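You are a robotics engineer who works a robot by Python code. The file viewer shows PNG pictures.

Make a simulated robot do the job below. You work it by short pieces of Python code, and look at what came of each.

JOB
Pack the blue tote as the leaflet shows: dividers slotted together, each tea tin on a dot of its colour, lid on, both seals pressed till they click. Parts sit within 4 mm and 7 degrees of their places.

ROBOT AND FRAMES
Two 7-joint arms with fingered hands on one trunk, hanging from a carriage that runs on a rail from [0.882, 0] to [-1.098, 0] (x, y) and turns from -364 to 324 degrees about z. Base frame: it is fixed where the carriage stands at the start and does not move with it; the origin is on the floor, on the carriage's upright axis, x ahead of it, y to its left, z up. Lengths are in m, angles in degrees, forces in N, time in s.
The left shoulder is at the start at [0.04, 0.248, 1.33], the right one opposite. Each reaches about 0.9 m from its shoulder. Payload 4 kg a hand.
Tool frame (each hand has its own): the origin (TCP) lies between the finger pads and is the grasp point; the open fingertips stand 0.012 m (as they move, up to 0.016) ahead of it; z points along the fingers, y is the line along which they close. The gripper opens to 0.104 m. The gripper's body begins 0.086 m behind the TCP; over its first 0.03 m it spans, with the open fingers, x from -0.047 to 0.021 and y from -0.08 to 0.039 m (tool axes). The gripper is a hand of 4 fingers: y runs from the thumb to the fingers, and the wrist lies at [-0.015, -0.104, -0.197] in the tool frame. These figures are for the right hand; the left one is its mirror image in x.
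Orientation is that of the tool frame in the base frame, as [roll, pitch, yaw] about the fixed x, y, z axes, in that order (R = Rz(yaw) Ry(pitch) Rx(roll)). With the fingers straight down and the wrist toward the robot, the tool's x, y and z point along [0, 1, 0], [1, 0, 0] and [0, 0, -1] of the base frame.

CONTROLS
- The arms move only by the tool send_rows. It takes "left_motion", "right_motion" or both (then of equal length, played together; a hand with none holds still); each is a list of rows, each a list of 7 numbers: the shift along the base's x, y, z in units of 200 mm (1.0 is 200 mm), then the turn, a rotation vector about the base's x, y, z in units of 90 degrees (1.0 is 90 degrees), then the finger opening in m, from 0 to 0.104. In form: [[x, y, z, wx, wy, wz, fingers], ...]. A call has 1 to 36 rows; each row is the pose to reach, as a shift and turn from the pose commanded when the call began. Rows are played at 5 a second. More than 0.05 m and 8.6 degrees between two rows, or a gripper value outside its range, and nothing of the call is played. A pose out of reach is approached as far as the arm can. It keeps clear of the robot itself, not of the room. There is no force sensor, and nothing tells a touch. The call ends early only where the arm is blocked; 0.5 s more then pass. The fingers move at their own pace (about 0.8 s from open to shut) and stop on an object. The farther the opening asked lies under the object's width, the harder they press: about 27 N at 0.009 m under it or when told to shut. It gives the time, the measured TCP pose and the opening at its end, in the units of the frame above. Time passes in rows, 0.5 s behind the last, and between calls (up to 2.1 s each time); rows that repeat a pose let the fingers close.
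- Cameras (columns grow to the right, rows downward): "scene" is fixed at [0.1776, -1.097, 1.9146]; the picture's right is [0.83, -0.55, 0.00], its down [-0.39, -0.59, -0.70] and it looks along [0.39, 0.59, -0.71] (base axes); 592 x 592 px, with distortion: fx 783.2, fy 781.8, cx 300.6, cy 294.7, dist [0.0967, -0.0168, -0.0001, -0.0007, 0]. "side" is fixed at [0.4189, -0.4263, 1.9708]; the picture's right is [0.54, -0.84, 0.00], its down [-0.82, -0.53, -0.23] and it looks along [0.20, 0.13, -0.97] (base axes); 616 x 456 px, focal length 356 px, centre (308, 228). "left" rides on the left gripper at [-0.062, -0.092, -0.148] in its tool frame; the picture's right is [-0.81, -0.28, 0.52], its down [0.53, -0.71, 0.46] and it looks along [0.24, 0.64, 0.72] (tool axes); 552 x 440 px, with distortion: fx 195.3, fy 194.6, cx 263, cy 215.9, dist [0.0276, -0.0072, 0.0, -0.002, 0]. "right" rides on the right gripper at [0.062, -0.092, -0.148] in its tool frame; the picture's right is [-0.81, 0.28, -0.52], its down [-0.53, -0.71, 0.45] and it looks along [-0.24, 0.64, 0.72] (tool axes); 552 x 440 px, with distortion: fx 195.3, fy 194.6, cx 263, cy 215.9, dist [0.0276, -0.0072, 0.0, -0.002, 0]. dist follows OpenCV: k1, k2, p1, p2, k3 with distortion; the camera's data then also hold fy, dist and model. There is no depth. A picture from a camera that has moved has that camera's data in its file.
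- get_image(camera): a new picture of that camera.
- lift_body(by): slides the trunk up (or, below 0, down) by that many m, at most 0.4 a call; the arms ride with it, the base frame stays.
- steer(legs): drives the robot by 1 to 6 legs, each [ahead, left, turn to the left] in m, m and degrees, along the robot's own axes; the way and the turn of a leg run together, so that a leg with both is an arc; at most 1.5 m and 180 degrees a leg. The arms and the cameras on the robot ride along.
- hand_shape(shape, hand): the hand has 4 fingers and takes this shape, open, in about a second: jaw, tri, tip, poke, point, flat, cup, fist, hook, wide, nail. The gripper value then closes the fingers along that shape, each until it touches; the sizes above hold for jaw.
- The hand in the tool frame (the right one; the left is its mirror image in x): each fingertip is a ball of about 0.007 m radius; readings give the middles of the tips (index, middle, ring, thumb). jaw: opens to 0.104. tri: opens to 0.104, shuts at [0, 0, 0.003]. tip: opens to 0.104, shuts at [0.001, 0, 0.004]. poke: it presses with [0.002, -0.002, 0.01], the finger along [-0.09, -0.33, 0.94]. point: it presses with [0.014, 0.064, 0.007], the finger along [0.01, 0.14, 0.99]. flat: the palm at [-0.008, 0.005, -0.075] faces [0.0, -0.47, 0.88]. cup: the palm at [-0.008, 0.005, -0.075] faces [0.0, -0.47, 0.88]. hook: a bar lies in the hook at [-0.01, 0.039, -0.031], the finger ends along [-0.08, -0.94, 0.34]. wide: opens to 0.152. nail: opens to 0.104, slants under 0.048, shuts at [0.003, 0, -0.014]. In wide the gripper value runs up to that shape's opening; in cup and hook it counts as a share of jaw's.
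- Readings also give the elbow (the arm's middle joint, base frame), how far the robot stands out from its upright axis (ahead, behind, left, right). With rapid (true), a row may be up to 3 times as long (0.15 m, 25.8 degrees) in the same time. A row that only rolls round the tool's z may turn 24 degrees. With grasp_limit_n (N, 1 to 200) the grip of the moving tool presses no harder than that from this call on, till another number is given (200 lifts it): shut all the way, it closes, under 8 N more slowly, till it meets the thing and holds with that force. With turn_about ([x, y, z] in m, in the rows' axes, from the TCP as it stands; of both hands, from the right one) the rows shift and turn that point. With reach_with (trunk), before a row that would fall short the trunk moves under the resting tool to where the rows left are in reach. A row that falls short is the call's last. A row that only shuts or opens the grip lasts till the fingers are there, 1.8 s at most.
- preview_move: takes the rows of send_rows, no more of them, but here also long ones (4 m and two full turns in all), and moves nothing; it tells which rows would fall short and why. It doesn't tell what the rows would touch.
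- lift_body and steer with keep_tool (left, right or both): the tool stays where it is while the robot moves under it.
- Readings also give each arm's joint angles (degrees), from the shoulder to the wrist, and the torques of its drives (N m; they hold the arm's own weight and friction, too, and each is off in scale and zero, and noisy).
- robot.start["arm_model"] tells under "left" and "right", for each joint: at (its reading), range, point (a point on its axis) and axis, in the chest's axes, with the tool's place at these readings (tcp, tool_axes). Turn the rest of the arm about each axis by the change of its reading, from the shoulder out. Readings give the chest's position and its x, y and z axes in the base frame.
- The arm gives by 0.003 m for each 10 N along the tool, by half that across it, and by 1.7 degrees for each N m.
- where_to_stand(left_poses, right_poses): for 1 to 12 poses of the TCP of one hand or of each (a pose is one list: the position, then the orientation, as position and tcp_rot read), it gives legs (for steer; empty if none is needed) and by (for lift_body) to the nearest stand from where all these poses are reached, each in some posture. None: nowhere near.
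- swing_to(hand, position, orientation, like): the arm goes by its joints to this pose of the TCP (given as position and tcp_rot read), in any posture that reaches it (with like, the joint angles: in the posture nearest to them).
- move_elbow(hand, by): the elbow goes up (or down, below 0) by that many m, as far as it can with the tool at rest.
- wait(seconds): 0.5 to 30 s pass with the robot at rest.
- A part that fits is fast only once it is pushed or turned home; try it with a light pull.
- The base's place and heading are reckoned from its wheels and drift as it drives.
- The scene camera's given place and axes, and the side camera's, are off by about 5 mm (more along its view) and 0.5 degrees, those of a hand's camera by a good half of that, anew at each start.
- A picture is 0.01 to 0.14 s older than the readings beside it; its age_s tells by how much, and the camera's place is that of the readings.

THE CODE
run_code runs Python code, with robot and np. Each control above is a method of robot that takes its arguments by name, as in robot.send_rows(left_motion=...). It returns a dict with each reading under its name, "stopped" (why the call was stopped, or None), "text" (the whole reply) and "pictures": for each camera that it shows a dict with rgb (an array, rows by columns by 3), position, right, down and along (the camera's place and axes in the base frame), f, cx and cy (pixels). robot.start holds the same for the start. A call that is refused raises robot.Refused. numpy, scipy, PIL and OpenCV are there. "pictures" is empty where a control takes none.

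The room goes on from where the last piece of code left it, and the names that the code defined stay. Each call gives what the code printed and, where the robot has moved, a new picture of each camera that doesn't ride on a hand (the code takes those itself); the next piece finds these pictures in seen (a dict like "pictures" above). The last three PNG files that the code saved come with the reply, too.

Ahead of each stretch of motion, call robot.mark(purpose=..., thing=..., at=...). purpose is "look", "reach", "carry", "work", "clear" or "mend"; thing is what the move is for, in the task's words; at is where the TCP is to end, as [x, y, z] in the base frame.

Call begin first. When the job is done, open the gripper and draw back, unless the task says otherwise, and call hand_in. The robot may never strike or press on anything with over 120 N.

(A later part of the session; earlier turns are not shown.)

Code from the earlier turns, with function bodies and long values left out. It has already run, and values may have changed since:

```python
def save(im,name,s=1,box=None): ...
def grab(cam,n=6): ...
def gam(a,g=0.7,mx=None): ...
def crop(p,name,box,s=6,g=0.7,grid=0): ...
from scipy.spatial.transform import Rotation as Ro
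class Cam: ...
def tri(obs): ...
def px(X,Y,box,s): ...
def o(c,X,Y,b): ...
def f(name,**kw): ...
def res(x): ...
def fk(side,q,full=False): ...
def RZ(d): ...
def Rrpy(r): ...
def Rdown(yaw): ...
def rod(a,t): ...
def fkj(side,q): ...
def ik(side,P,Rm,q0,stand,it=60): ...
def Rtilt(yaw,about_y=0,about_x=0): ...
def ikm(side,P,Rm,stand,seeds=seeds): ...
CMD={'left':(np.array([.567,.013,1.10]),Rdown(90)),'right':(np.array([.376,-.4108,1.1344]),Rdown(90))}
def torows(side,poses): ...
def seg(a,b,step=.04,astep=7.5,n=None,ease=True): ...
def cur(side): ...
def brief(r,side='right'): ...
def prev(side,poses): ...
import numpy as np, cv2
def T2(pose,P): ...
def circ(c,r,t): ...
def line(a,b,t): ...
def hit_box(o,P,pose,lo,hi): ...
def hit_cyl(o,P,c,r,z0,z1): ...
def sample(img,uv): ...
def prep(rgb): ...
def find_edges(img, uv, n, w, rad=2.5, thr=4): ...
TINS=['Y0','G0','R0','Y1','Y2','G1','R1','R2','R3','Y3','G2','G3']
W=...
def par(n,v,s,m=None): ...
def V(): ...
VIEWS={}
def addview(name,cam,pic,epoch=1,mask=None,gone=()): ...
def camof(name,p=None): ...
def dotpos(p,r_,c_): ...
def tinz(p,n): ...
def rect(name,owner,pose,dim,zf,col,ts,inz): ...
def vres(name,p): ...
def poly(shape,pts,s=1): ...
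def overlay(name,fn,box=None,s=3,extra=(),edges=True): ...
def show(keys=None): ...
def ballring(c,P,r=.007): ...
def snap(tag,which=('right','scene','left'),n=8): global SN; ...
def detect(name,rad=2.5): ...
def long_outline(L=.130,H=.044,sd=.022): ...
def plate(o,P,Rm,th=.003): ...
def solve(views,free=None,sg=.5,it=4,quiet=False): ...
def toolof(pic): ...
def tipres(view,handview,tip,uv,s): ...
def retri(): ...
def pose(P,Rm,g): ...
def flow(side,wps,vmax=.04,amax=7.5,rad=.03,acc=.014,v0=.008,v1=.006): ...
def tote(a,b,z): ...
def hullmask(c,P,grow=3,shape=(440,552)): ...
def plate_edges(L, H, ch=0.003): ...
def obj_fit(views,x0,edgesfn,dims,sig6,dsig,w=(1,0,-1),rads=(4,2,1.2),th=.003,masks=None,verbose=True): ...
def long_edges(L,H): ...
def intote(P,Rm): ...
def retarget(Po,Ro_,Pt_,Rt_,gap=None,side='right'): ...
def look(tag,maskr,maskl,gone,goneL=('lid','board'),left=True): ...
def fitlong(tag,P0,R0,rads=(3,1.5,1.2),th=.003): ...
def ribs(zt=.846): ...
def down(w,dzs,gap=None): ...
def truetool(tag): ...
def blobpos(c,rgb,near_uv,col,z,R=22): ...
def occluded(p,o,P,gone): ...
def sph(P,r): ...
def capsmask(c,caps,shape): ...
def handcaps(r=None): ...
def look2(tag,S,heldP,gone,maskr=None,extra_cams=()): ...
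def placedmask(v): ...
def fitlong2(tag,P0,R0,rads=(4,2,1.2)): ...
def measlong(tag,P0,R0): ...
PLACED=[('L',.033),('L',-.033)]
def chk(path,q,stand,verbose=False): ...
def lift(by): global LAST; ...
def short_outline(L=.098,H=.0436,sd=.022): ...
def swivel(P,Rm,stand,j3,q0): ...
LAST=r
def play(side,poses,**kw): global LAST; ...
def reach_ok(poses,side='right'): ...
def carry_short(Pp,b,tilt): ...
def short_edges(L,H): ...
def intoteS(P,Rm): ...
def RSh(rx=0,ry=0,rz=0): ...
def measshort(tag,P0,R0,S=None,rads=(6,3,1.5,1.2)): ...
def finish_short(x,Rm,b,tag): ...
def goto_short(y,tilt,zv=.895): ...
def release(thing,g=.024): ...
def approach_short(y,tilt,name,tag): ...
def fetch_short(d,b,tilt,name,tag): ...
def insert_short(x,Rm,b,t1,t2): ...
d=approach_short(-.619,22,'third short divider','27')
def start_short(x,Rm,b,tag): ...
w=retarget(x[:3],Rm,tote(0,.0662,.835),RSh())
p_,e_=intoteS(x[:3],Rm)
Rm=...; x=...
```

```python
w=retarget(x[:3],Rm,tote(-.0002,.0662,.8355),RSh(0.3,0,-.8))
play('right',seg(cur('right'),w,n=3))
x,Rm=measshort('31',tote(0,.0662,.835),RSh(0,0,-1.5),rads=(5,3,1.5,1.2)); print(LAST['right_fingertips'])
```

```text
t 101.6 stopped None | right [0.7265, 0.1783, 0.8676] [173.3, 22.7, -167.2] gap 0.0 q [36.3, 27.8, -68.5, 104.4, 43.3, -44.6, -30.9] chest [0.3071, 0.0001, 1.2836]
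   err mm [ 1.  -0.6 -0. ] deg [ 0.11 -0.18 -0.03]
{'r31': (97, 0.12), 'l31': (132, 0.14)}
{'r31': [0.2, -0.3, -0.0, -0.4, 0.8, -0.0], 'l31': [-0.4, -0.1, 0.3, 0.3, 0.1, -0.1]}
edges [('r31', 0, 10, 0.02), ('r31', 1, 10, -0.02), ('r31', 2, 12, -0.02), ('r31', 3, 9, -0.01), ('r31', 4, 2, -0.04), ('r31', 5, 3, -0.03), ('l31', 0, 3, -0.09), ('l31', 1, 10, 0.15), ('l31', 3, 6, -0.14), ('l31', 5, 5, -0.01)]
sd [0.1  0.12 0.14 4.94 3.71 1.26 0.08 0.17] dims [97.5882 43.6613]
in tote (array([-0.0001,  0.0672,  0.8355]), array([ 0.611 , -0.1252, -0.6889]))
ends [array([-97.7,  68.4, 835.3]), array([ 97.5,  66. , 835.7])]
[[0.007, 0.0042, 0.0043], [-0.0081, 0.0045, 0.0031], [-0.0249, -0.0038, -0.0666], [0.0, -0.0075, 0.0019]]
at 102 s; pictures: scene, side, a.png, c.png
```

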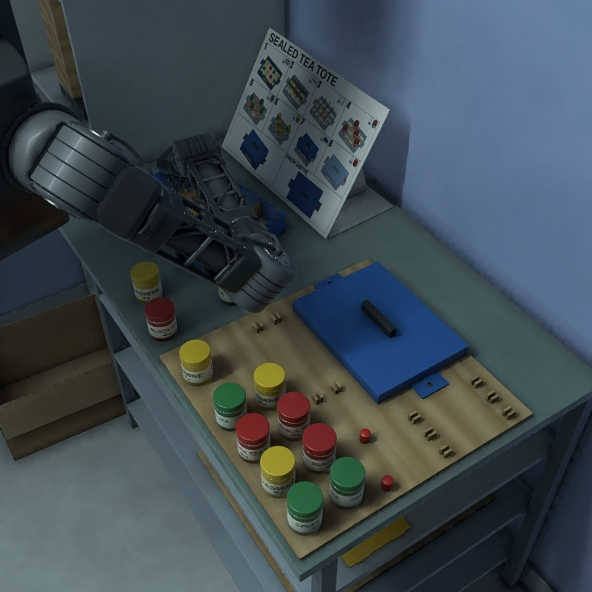

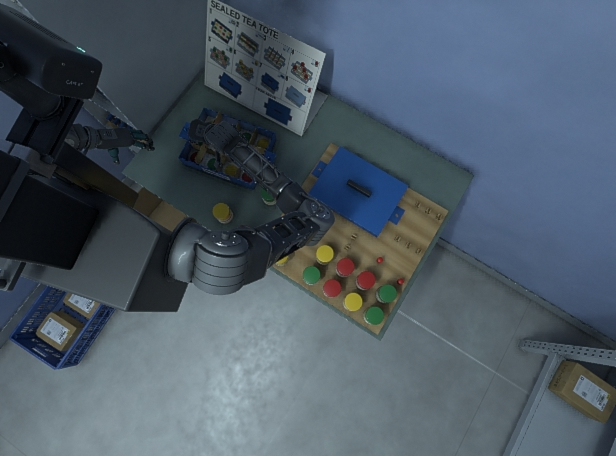

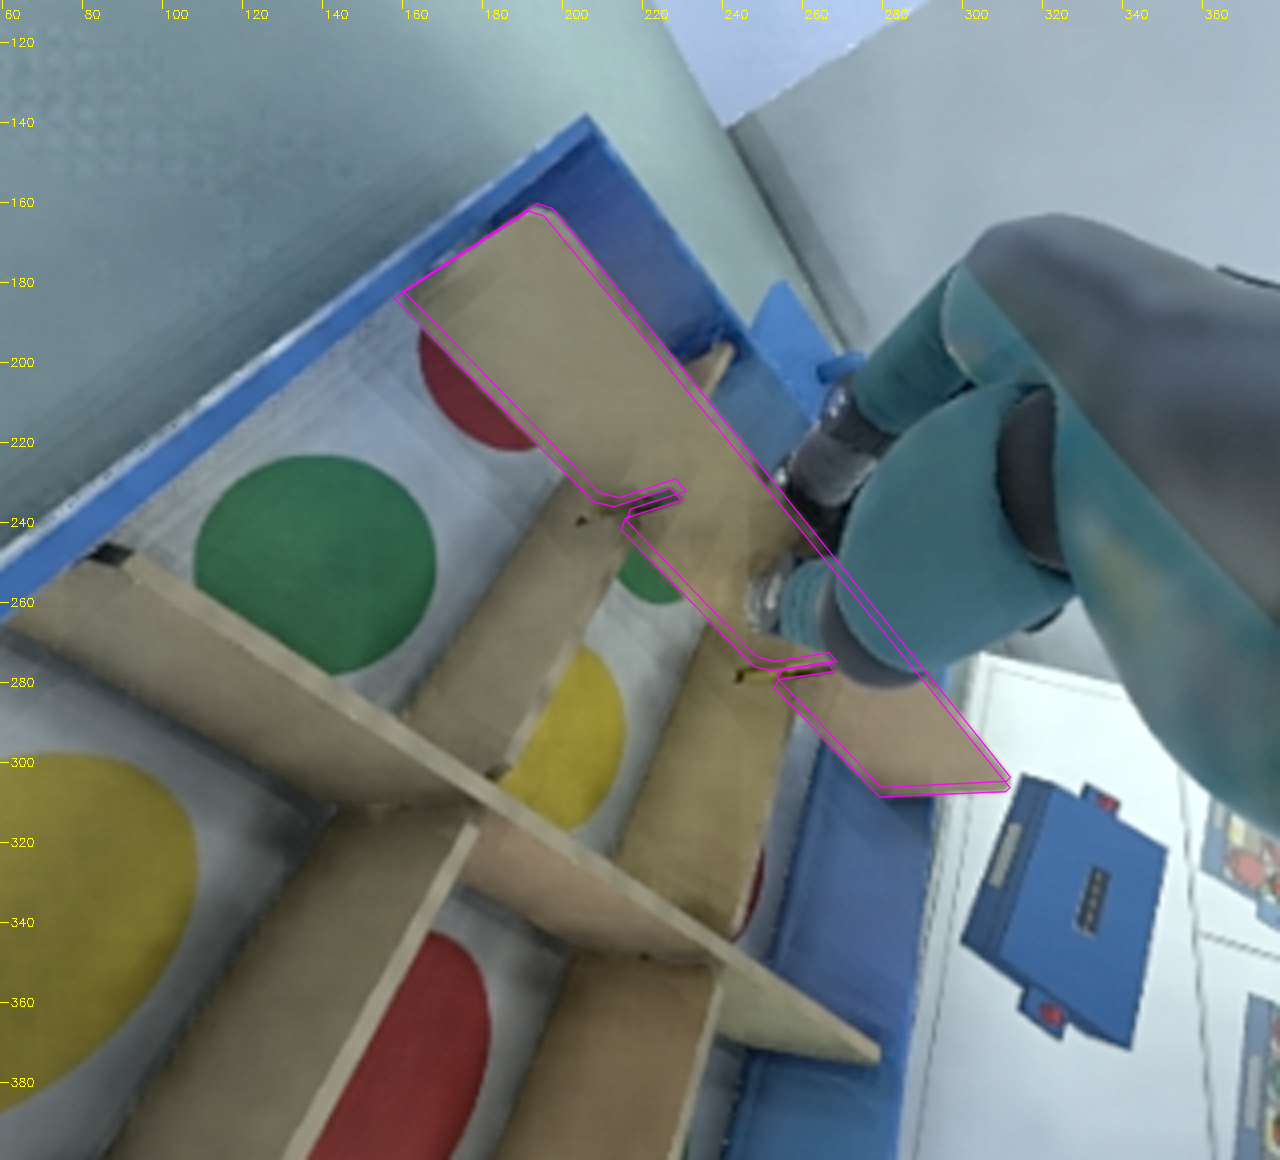

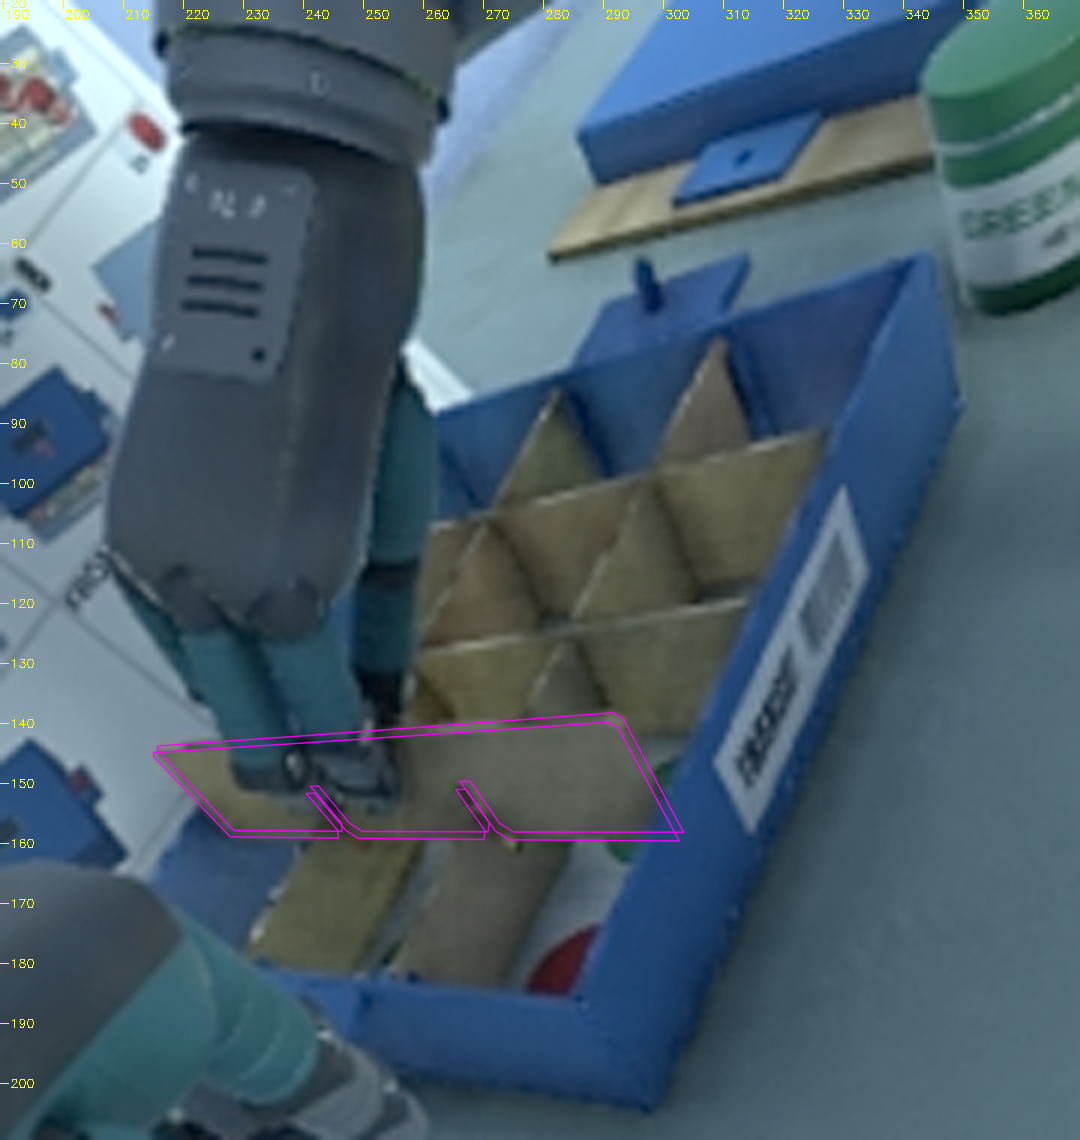

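```python
wA=retarget(x[:3],Rm,tote(0,.0664,.830),RSh()); wB=retarget(x[:3],Rm,tote(0,.0664,.805),RSh())
play('right',[wA]+[seg(wA,wB,n=100)[i] for i in(14,32,55,75,90,99)])
x,Rm=measshort('32',tote(0,.0662,.806),RSh(),rads=(4,2,1.2)); print(LAST['right_fingertips'])
overlay('r32','b.png',(40,90,380,420),3.5,edges=False)
```

```text
t 103.2 stopped None | right [0.7249, 0.1779, 0.8375] [174.0, 22.6, -166.3] gap 0.0 q [35.3, 27.0, -70.0, 100.4, 43.6, -41.7, -33.3] chest [0.3072, 0.0001, 1.2836]
   err mm [-0.9 -0.5  0.4] deg [ 0.08 -0.23 -0.09]
{'r32': (92, 0.15), 'l32': (109, 0.13)}
{'r32': [-0.2, -0.6, -0.4, -0.4, 1.1, 0.1], 'l32': [-0.4, -0.1, 0.2, 0.4, 0.0, -0.0]}
edges [('r32', 0, 6, 0.18), ('r32', 1, 10, 0.03), ('r32', 2, 13, 0.05), ('l32', 1, 6, 0.12), ('l32', 2, 2, -0.48), ('l32', 5, 4, -0.17)]
sd [0.14 0.28 0.28 8.32 7.64 1.68 0.09 0.2 ] dims [97.5547 43.64  ]
in tote (array([-0.0001,  0.0664,  0.8058]), array([ 0.5128, -0.089 , -1.0285]))
ends [array([-97.6,  68.1, 805.7]), array([ 97.5,  64.6, 806. ])]
[[0.0073, 0.0054, 0.0034], [-0.0081, 0.0045, 0.0031], [-0.0249, -0.0038, -0.0666], [0.0001, -0.0065, 0.0023]]
at 103 s; pictures: scene, side, a.png, c.png, b.png
```

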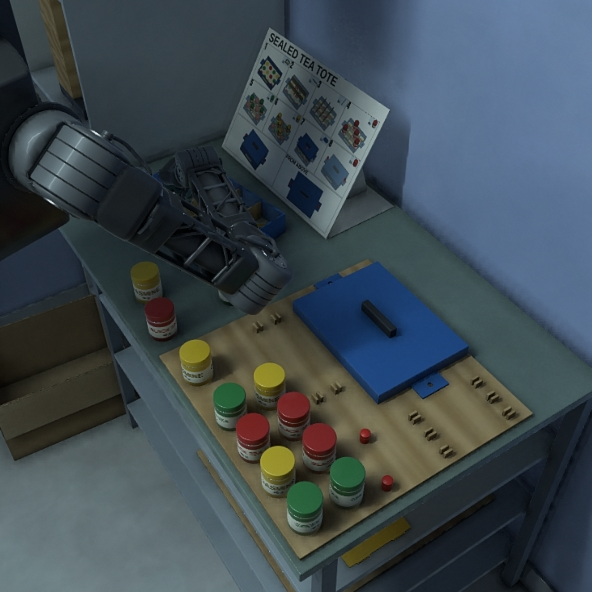

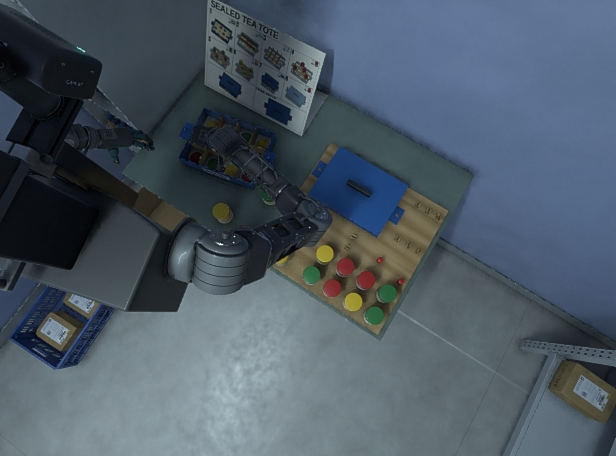

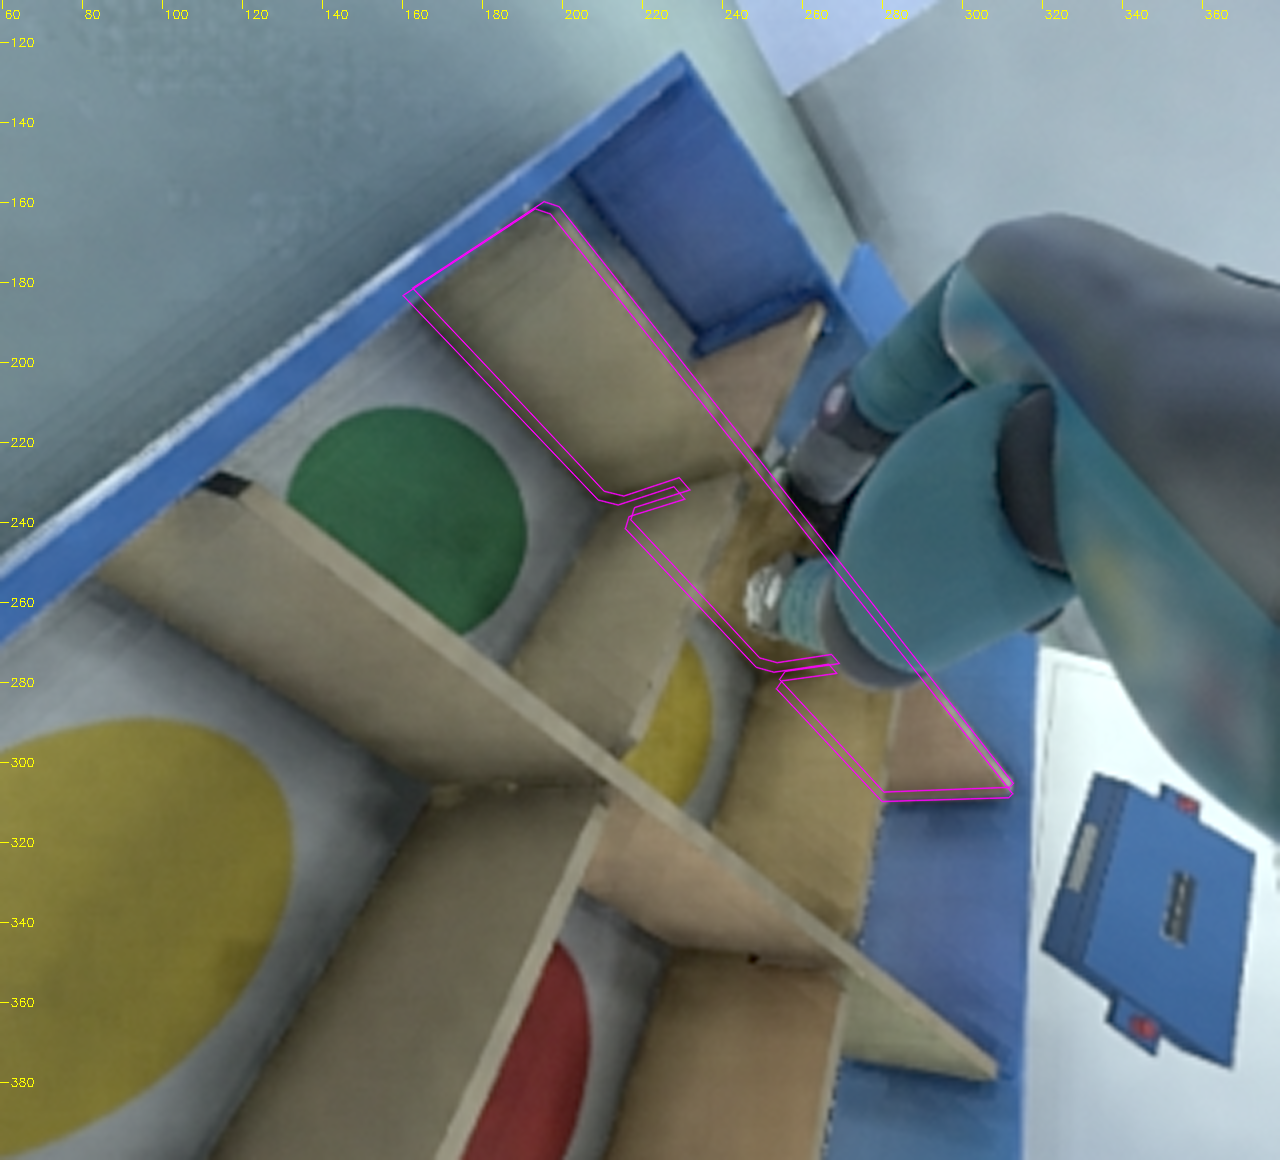

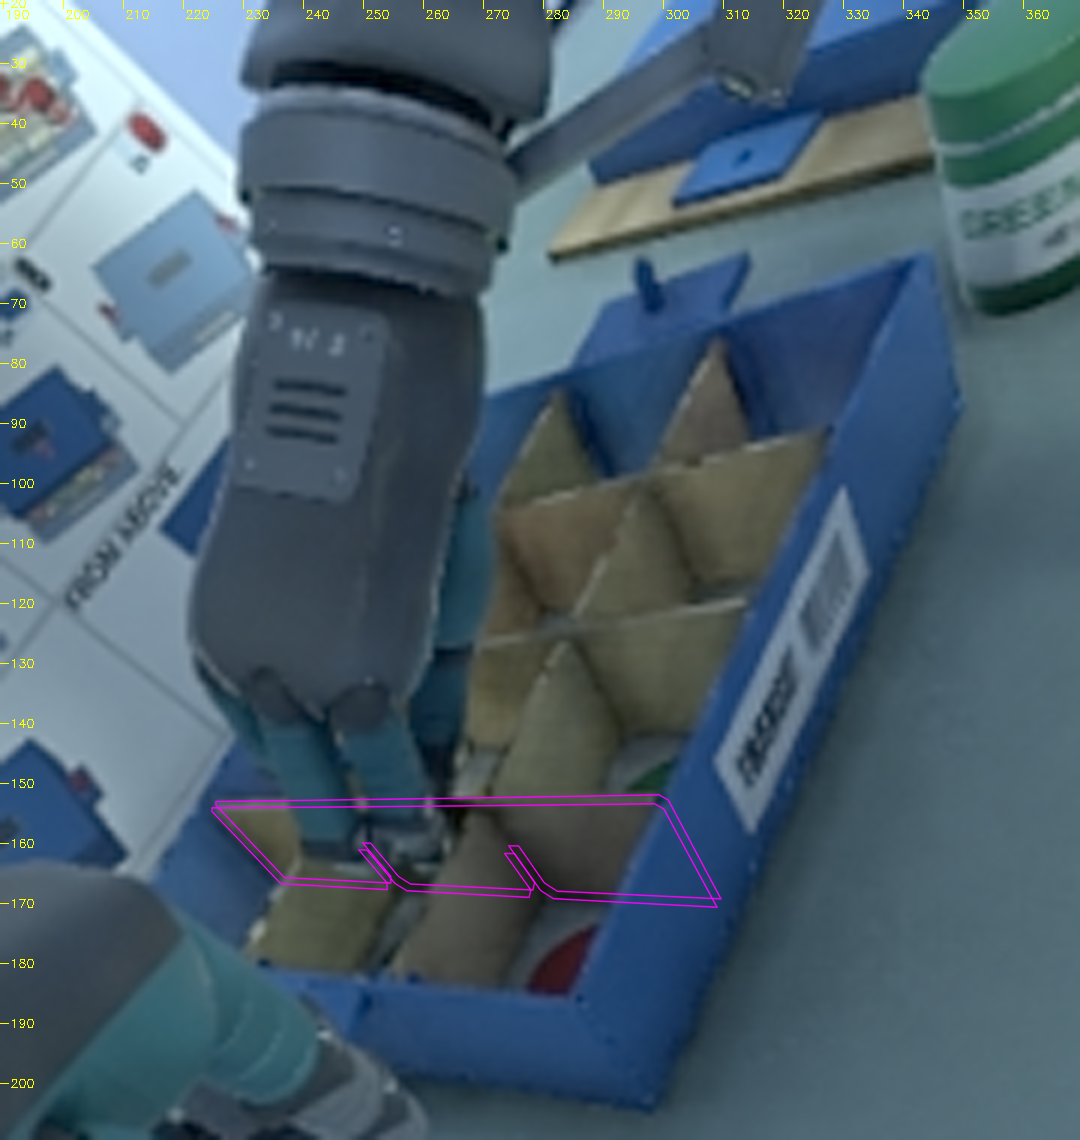

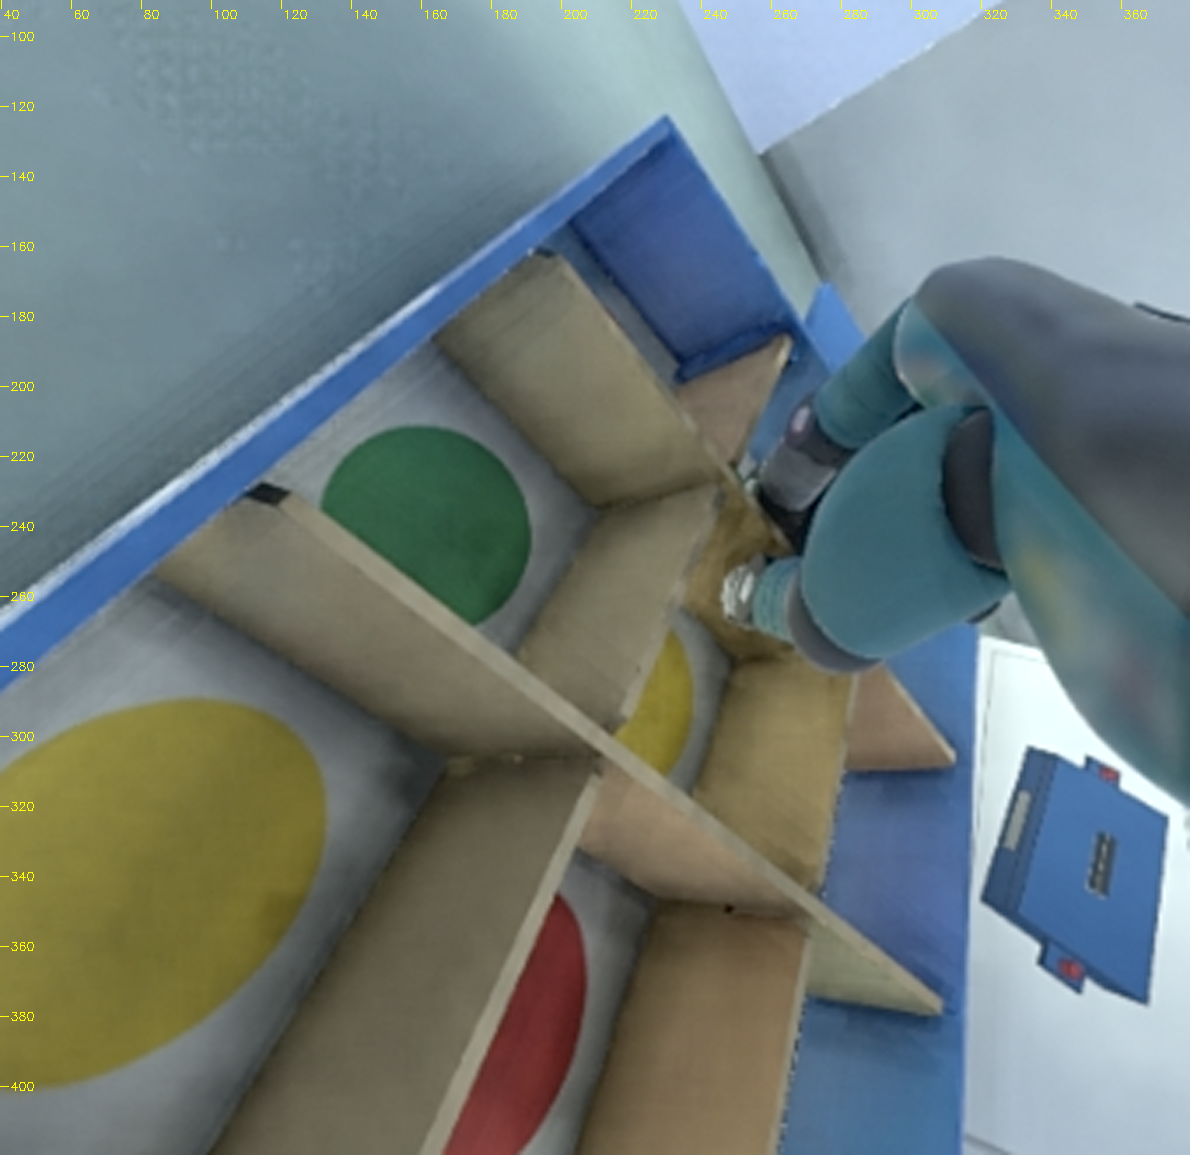

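```python
PLACED.append(('S',.0664))
# tin dims: lid radius, height, body radius, label bottom, label top
TD=np.array([.0262,.066,.026,.008,.036])
def tin_pts(x,td,kind,t,cam):
    Rm=Ro.from_rotvec([x[3],x[4],0]).as_matrix(); R,H,Rb,z1,z2=td
    if kind in('top','bot','l1','l2'):
        r_,z={'top':(R,H),'bot':(Rb,0),'l1':(Rb,z1),'l2':(Rb,z2)}[kind]; Q=circ([0,0,z],r_,t)
    else:
        c=Rm.T@(cam.t-x[:3]); s_=1 if kind[-1]=='+' else -1; r_=R if kind[0]=='s' else Rb
        a=np.arctan2(c[1],c[0])+s_*np.arccos(min(1,r_/np.hypot(c[0],c[1]))); Q=np.c_[np.full(len(t),r_*np.cos(a)),np.full(len(t),r_*np.sin(a)),t]
    return Q@Rm.T+x[:3]
WL={'R':(-.1,-.6,-.3),'G':(-.7,0,-.3),'Y':(0,0,-1)}
def tin_obs(v,x,td,col,rad,mask,occ=None):
    c=camof(v); Rm=Ro.from_rotvec([x[3],x[4],0]).as_matrix(); cl=Rm.T@(c.t-x[:3]); a0=np.arctan2(cl[1],cl[0]); half=np.arccos(min(1,td[0]/np.hypot(cl[0],cl[1]))); obs=[]; Hh,Ww=VIEWS[v]['img'].shape[:2]
    near=a0+np.linspace(-half+.2,half-.2,22); far=a0+np.linspace(half+.1,2*np.pi-half-.1,26); zs=np.linspace(.042,.062,6)
    for kind,t,w in[('top',far,W[col]),('bot',near,W[col]),('l1',near,WL[col]),('l2',near,WL[col]),('s+',zs,W[col]),('s-',zs,W[col])]:
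        P=tin_pts(x,td,kind,t,c); q=(P-c.t)@c.R
        if (q[:,2]<.02).any(): continue
        uv=c.proj(P); tg=c.proj(tin_pts(x,td,kind,t+1e-4,c))-uv; n=np.stack([tg[:,1],-tg[:,0]],1); n/=np.linalg.norm(n,axis=1)[:,None]
        ax=Rm[:,2]; rad_=P-x[:3]; rad_=rad_-np.outer(rad_@ax,ax)
        out={'top':rad_,'bot':-ax+0*P,'l1':ax+0*P,'l2':-ax+0*P}.get(kind,rad_)
        n*=np.sign(((c.proj(P+out/np.linalg.norm(out,axis=1)[:,None]*1e-4)-uv)*n).sum(1))[:,None]
        ok=(uv[:,0]>5)&(uv[:,0]<Ww-6)&(uv[:,1]>5)&(uv[:,1]<Hh-6)&(np.hypot(q[:,0],q[:,1])<1.7*q[:,2])
        if mask is not None: ui=np.clip(np.round(uv).astype(int),0,[Ww-1,Hh-1]); ok&=~mask[ui[:,1],ui[:,0]]
        if occ is not None: ok&=~occ(c.t,P)&~occ(c.t,P-[0,0,.003])
        if not ok.any(): continue
        e,k,g_=find_edges(VIEWS[v]['img'],uv[ok],n[ok],w,rad)
        if k.sum()>=2: k&=g_>.35*np.percentile(g_[k],80); obs.append((v,kind,t[ok][k],e[k],n[ok][k]))
    return obs
def tin_fit(views,x0,col,sig,tdsig=1e-6,rads=(4,2,1.2),occ=None,verbose=True,masks=None):
    x=np.r_[x0,TD]; m=x.copy(); s=np.r_[sig,np.ones(5)*tdsig]; cs={v:camof(v) for v in views}
    for rad in rads:
        obs=sum([tin_obs(v,x[:5],x[5:],col,rad if VIEWS[v]['cam']=='right' else max(1.2,rad*.6),(masks or {}).get(v,VIEWS[v].get('hand')),occ) for v in views],[])
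        if not obs: print('no edges'); return x,np.ones(5),9
        def rr(x): return np.concatenate([((cs[v].proj(tin_pts(x[:5],x[5:],k,t,cs[v]))-e)*n).sum(1)/.3 for v,k,t,e,n in obs])
        for _ in range(5):
            r0=rr(x); J=np.stack([(rr(x+np.eye(len(x))[j]*1e-6)-r0)/1e-6 for j in range(len(x))],1); ww=1/(1+(r0/max(1,1.5*np.median(abs(r0))))**2)
            Hs=J.T@(J*ww[:,None])+np.diag(1/s**2); x=x-np.linalg.solve(Hs,J.T@(ww*r0)+(x-m)/s**2)
    sd=np.sqrt(np.diag(np.linalg.inv(Hs))); med=np.median(abs(rr(x)))*.3
    if verbose: print('   edges',{v:sum(len(o_[2]) for o_ in obs if o_[0]==v) for v in views},'med px',round(med,2),'sd',np.round(sd[:5]*1000,1))
    return x,sd[:5],med
def tin_lines(x,c):
    t=np.linspace(0,2*np.pi,25); td=x[5:] if len(x)>5 else TD
    return [tin_pts(x,td,k,t,c) for k in('top','bot')]+[tin_pts(x,td,k,np.array([0,td[1]]),c) for k in('s+','s-')]
for n,vs in[('Y0',['l17','l2','sc1','r0']),('G0',['l17','r12','r17']),('R0',['l2','l0','sc1','r0']),('Y2',['r12','r4','l2','sc1'])]:
    xx,sd,med=tin_fit(vs,[*V()[n],tinz(V(),n),0,0],n[0],[.003,.003,.0002,1e-4,1e-4],.003,rads=(5,3,1.5,1.2),masks={v:VIEWS[v]['mask'] for v in vs}); print(n,np.round(xx*1000,1),V()[n])
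    if n=='G0': overlay('r12','a.png',(0,60,140,220),7,extra=tin_lines(xx,camof('r12'))+[tin_pts(xx,xx[5:],k,np.linspace(0,6.3,25),None) for k in('l1','l2')],edges=False)
```

```text
edges {'l17': 102, 'l2': 101, 'sc1': 87, 'r0': 98} med px 0.1 sd [0.  0.1 0.1 0.1 0.1]
Y0 [538.8 -12.8 801.9   0.    0.   26.2  65.9  26.3   9.8  40.2] [ 0.5389 -0.0129]
   edges {'l17': 80, 'r12': 55, 'r17': 52} med px 0.13 sd [0.1 0.1 0.2 0.1 0.1]
G0 [ 675.8 -108.   801.6   -0.    -0.    26.3   66.2   26.9   10.8   41.2] [ 0.6751 -0.1079]
   edges {'l2': 94, 'l0': 73, 'sc1': 102, 'r0': 97} med px 0.13 sd [0.  0.  0.1 0.1 0.1]
R0 [ 518.5 -117.1  801.9   -0.     0.    26.4   65.5   26.4    9.9   40.6] [ 0.5184 -0.117 ]
   edges {'r12': 77, 'r4': 34, 'l2': 52, 'sc1': 70} med px 0.12 sd [0.  0.1 0.2 0.1 0.1]
Y2 [ 600.9 -369.8  809.8   -0.    -0.    26.3   66.    26.6   10.4   40.7] [ 0.601 -0.37 ]
at 103 s; pictures: a.png
```

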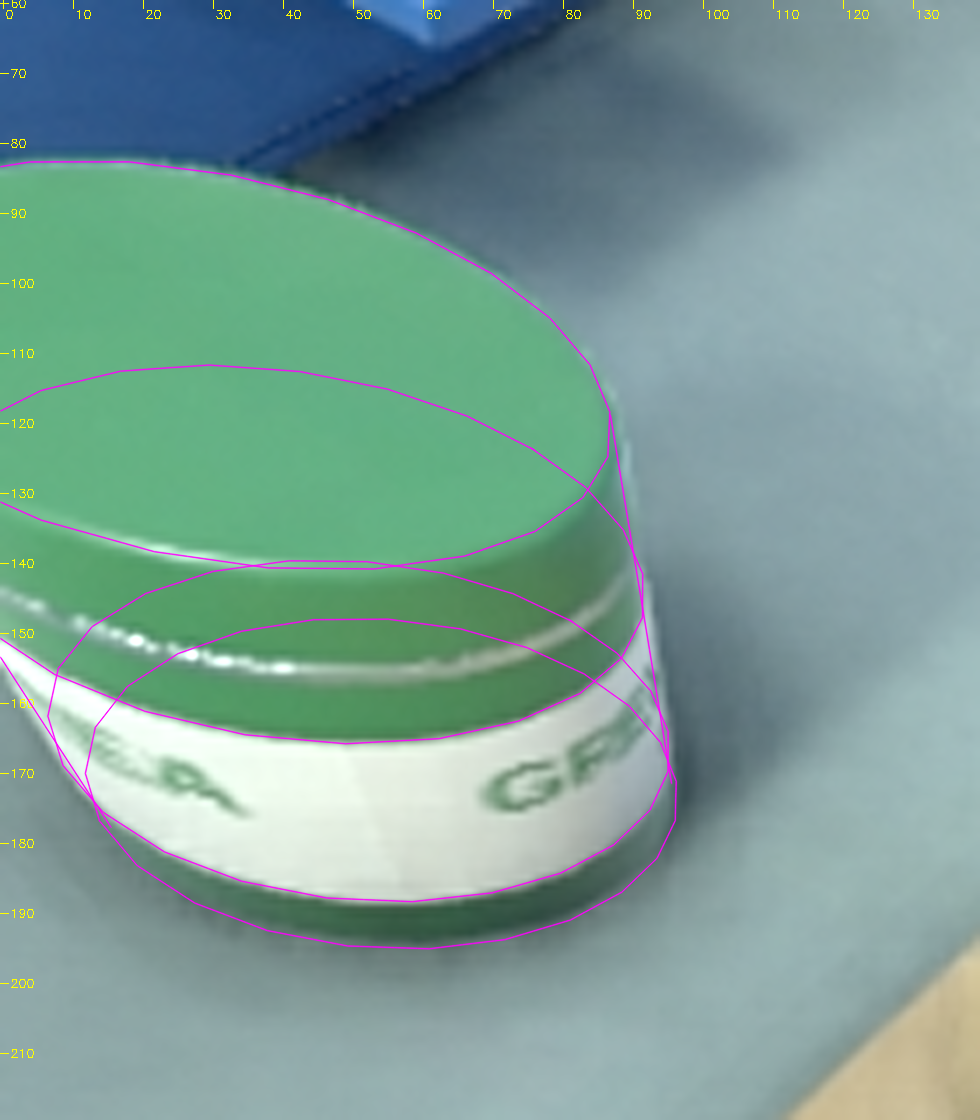

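```python
TD=np.array([.0263,.066,.0265,.0102,.0406])
release('third short divider')
robot.mark(purpose='reach',thing='red tea tin',at=[.5185,-.117,.863])
r=robot.lift_body(by=.2,keep_tool='left'); LAST=r; brief(r); print(r['left_position'],r['left_tcp_rot'],r['left_elbow'],r['left_joint angles'])
CMD['right']=(CMD['right'][0]+[0,0,.2],CMD['right'][1])
print(CMD['right'][0]); print(robot.preview_move(right_motion=[[0,0,0,0,0,0,.024]])['text']); print(np.array(r['right_fingertips'])@CMD['right'][1].T+CMD['right'][0])
S33=snap('33',('right','left','side','scene'))
crop(S33['right'],'a.png',(40,150,400,440),3.5); crop(S33['left'],'b.png',(190,20,460,220),4.5)
```

```text
t 104.4 stopped None | right [0.7257, 0.1773, 0.8376] [174.0, 22.6, -166.3] gap 0.0262 q [35.3, 26.9, -70.0, 100.4, 43.5, -41.6, -33.3] chest [0.3072, 0.0001, 1.2836]
   err mm [-0.1 -1.1  0.5] deg [ 0.08 -0.23 -0.09]
t 107.9 stopped None | right [0.7243, 0.1778, 1.0364] [174.0, 22.6, -166.3] gap 0.0264 q [35.9, 27.1, -70.7, 100.3, 43.6, -41.3, -32.8] chest [0.3065, 0.0005, 1.4824]
[0.535, 0.3166, 0.9101] [-179.9, -0.2, 60.1] [0.1476, 0.4554, 1.2719] [-26.7, 47.8, -20.1, 111.4, 45.3, -32.0, -23.4]
[0.7258 0.1784 1.0371]
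every row is in reach
right fingertips at the last pose, as now bent (base frame): [[0.714, 0.195, 1.032], [0.729, 0.2, 1.039], [0.731, 0.166, 1.097], [0.732, 0.16, 1.032]]
[[0.7143 0.1948 1.0321]
 [0.7297 0.2001 1.0393]
 [0.7315 0.1656 1.0975]
 [0.7318 0.1598 1.0322]]
at 108 s; pictures: scene, side, a.png, b.png
```

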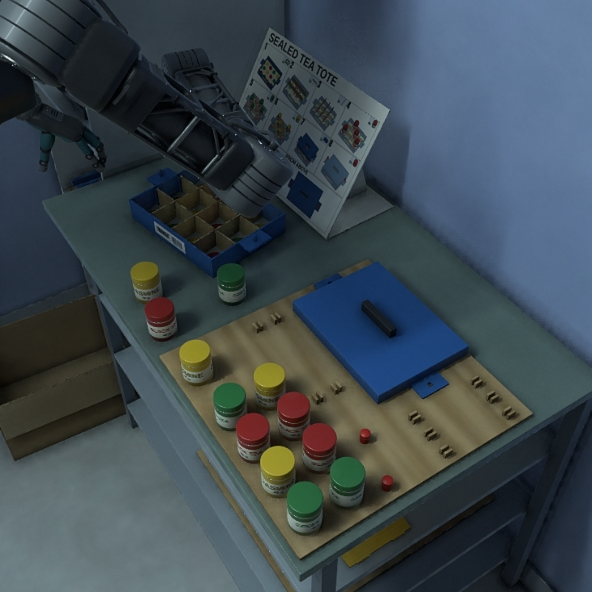

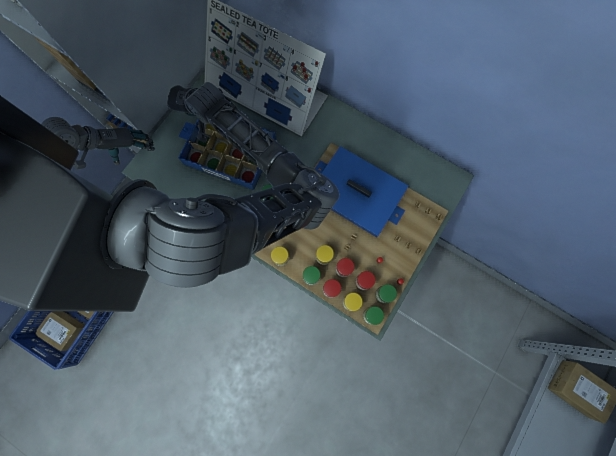

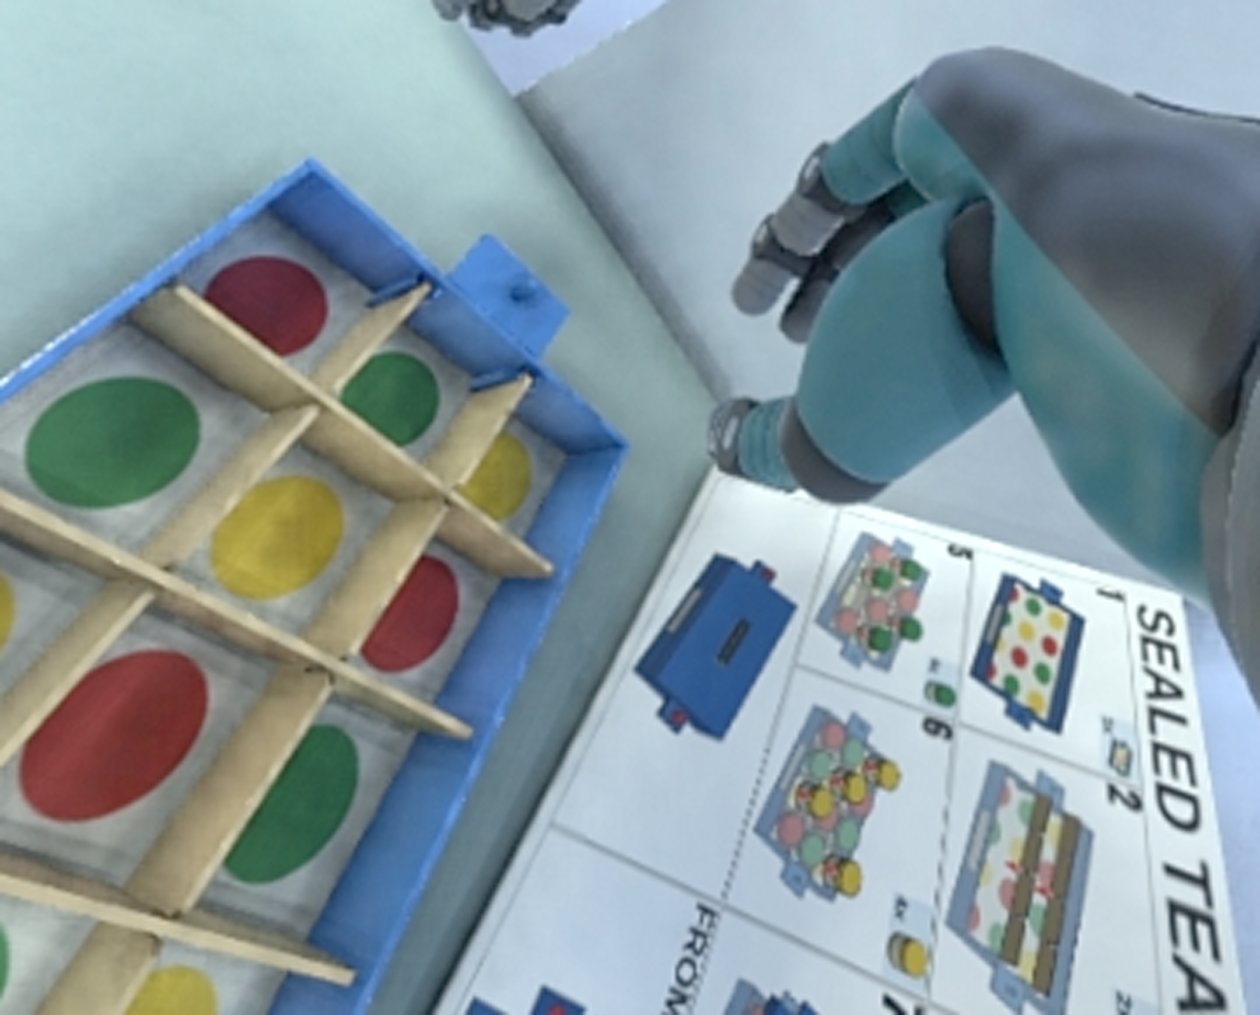

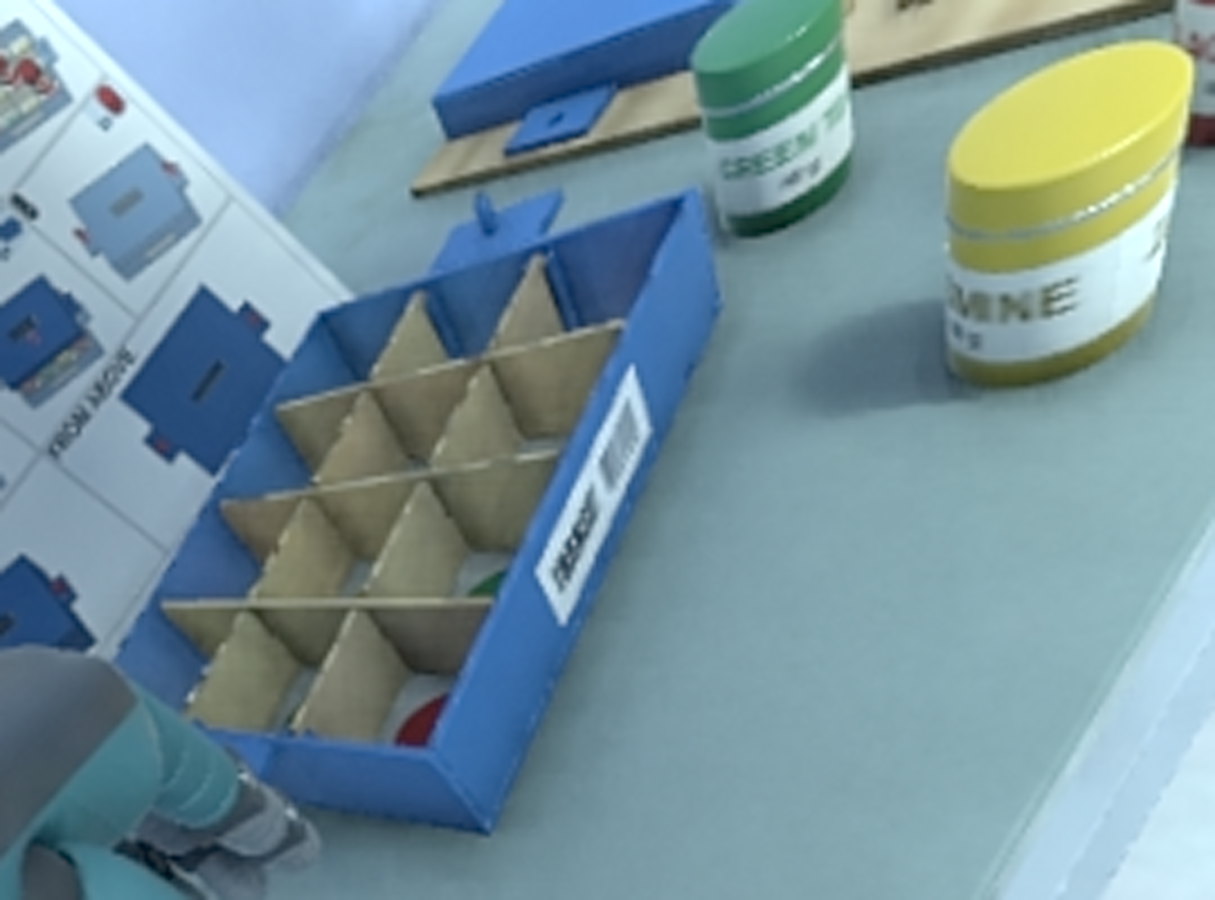

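```python
GONE=['LA','LB','SA','SB','SC']
MPALM=poly((440,552),[(1104,325),(1000,335),(885,385),(740,340),(640,315),(590,340),(570,420),(525,480),(525,560),(570,590),(660,545),(765,660),(830,800),(900,880),(1104,880)],2)
def rmask(pic):
    c=Cam(pic).adj(V()['c_right']); P,Rt=toolof(pic); T=lambda v:P+Rt@np.array(v); tp=np.array(LAST['right_fingertips']); caps=[]
    for i in(0,1): k1=np.array([tp[i][0],.55*tp[i][1]+.028,-.033]); caps+=[(T(tp[i]),.0085,T(k1),.0105),(T(k1),.0105,T([tp[i][0],.03,-.072]),.012)]
    k1=np.array([0,.65*tp[3][1]-.016,-.045]); caps+=[(T(tp[3]),.0095,T(k1),.0125),(T(k1),.0125,T([0,-.035,-.08]),.015)]
    return MPALM|capsmask(c,caps,(440,552))
def tin_occ(skip):
    def f_(o,P): return occluded(V(),o,P,set(GONE)|{skip})
    return f_
def fixedviews(tag,cams_=('scene','side'),n=6):
    S={c:grab(c,n) for c in cams_}; vs=[]
    for c in cams_:
        v={'scene':'sc','side':'sd'}[c]+tag; addview(v,c,S[c],1,None,gone=GONE); VIEWS[v]['hand']=capsmask(camof(v),handcaps(),S[c]['rgb'].shape[:2]); VIEWS[v]['mask']=VIEWS[v]['hand']; vs.append(v)
    return vs
def tin_there(n,v):
    c=camof(v); P=circ([*V()[n],tinz(V(),n)+.066],.018,np.linspace(0,6.28,12,endpoint=False)); uv=np.round(c.proj(P)).astype(int)
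    vis=~VIEWS[v]['hand'][uv[:,1],uv[:,0]]; px_=VIEWS[v]['C'].rgb[uv[:,1],uv[:,0]]; f_=px_@np.array(W[n[0]])/px_.sum(1)
    return int(vis.sum()),int((f_[vis]>.12).sum())
def locate(n,vs):
    xx,sd,med=tin_fit(vs,[*V()[n],tinz(V(),n),0,0],n[0],[.003,.003,.0002,1e-4,1e-4],rads=(4,2,1.2),occ=tin_occ(n),verbose=False)
    return xx[:2],sd[:2],med
vs=fixedviews('33')
for n in TINS:
    xy,sd,med=locate(n,vs); print(n,np.round((xy-V()[n])*1000,1),np.round(sd*1000,1),round(med,2),[tin_there(n,v) for v in vs])
RP=Rdown(135); GO=.072
def approach_tin(n,name,tag,Rp=RP,zs=.912):
    top=tinz(V(),n)+.066; xy=V()[n]; P,Rc,g0=cur('right')
    wps=([(np.r_[P[:2],zs+.003],Rc,g0)] if P[2]<zs else [])+[([*xy,zs+.003],Rp,GO),([*xy,top+.022],Rp,GO)]
    path=flow('right',wps,vmax=.045,amax=8,rad=.022)
    assert reach_ok(path+[pose([*xy,top-.0045],Rp,GO),pose([*xy,.955],Rp,GO)])
    robot.mark(purpose='reach',thing=name,at=[*map(float,xy),float(top-.0045)])
    play('right',path)
    S=snap(tag,('right',),6); look2(tag,S,None,GONE+[n],maskr=rmask(S['right']))
    xx,sd,med=tin_fit(['r'+tag],[*xy,tinz(V(),n),0,0],n[0],[.003,.003,.0003,1e-4,1e-4],rads=(5,3,1.5),occ=tin_occ(n))
    Pt=truetool('r'+tag)[0]; print('   tin off by',np.round((xx[:2]-xy)*1000,1),'hand off by',np.round((Pt-CMD['right'][0])*1000,1))
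    overlay('r'+tag,'a.png',(150,160,350,360),5,extra=tin_lines(xx,camof('r'+tag)),edges=False)
    return xx,med
xx,med=approach_tin('R0','red tea tin','34'); print(LAST['right_fingertips'])
```

```text
Y0 [ 0.2 -0. ] [0.1 0.2] 0.1 [(12, 12), (0, 0)]
G0 [0.2 0.1] [0.2 0.2] 0.11 [(12, 12), (0, 0)]
R0 [0.3 0.3] [0.1 0.2] 0.11 [(12, 12), (0, 0)]
Y1 [0.  0.1] [0.1 0.2] 0.14 [(12, 12), (5, 5)]
Y2 [-0.2  0.1] [0.1 0.1] 0.14 [(12, 12), (12, 12)]
G1 [0.3 0.2] [0.1 0.1] 0.13 [(12, 12), (12, 12)]
R1 [ 0.1 -0. ] [0.1 0.1] 0.11 [(12, 12), (12, 12)]
R2 [0.1 0.1] [0.1 0.1] 0.12 [(12, 12), (12, 12)]
R3 [0.2 0.1] [0.1 0.1] 0.1 [(12, 12), (12, 12)]
Y3 [-0.1 -0. ] [0.1 0.1] 0.13 [(12, 12), (12, 12)]
G2 [ 0.1 -0.1] [0.1 0.1] 0.14 [(12, 12), (12, 12)]
G3 [ 0.1 -0.1] [0.1 0.1] 0.11 [(12, 12), (12, 12)]
t 110.8 stopped None | right [0.5173, -0.1172, 0.8897] [-179.7, -0.1, 135.2] gap 0.0697 q [-40.3, 44.0, -33.8, 118.6, -20.0, -29.5, 39.2] chest [0.3066, 0.0004, 1.4824]
   err mm [-1.1 -0.2  0.1] deg [-0.14  0.28  0.2 ]
{'r34': (136, 0.1)}
{'r34': [0.1, 0.2, 0.0, -0.6, 1.2, -0.0]}
   edges {'r34': 78} med px 0.1 sd [0.1 0.1 0.2 0.1 0.1]
   tin off by [ 0.3 -0. ] hand off by [-0.9 -1.5  0.3]
[[0.0097, 0.0424, 0.0035], [-0.0091, 0.0427, 0.004], [-0.0253, -0.008, -0.056], [-0.0002, -0.0439, 0.003]]
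at 111 s; pictures: scene, side, a.png
```

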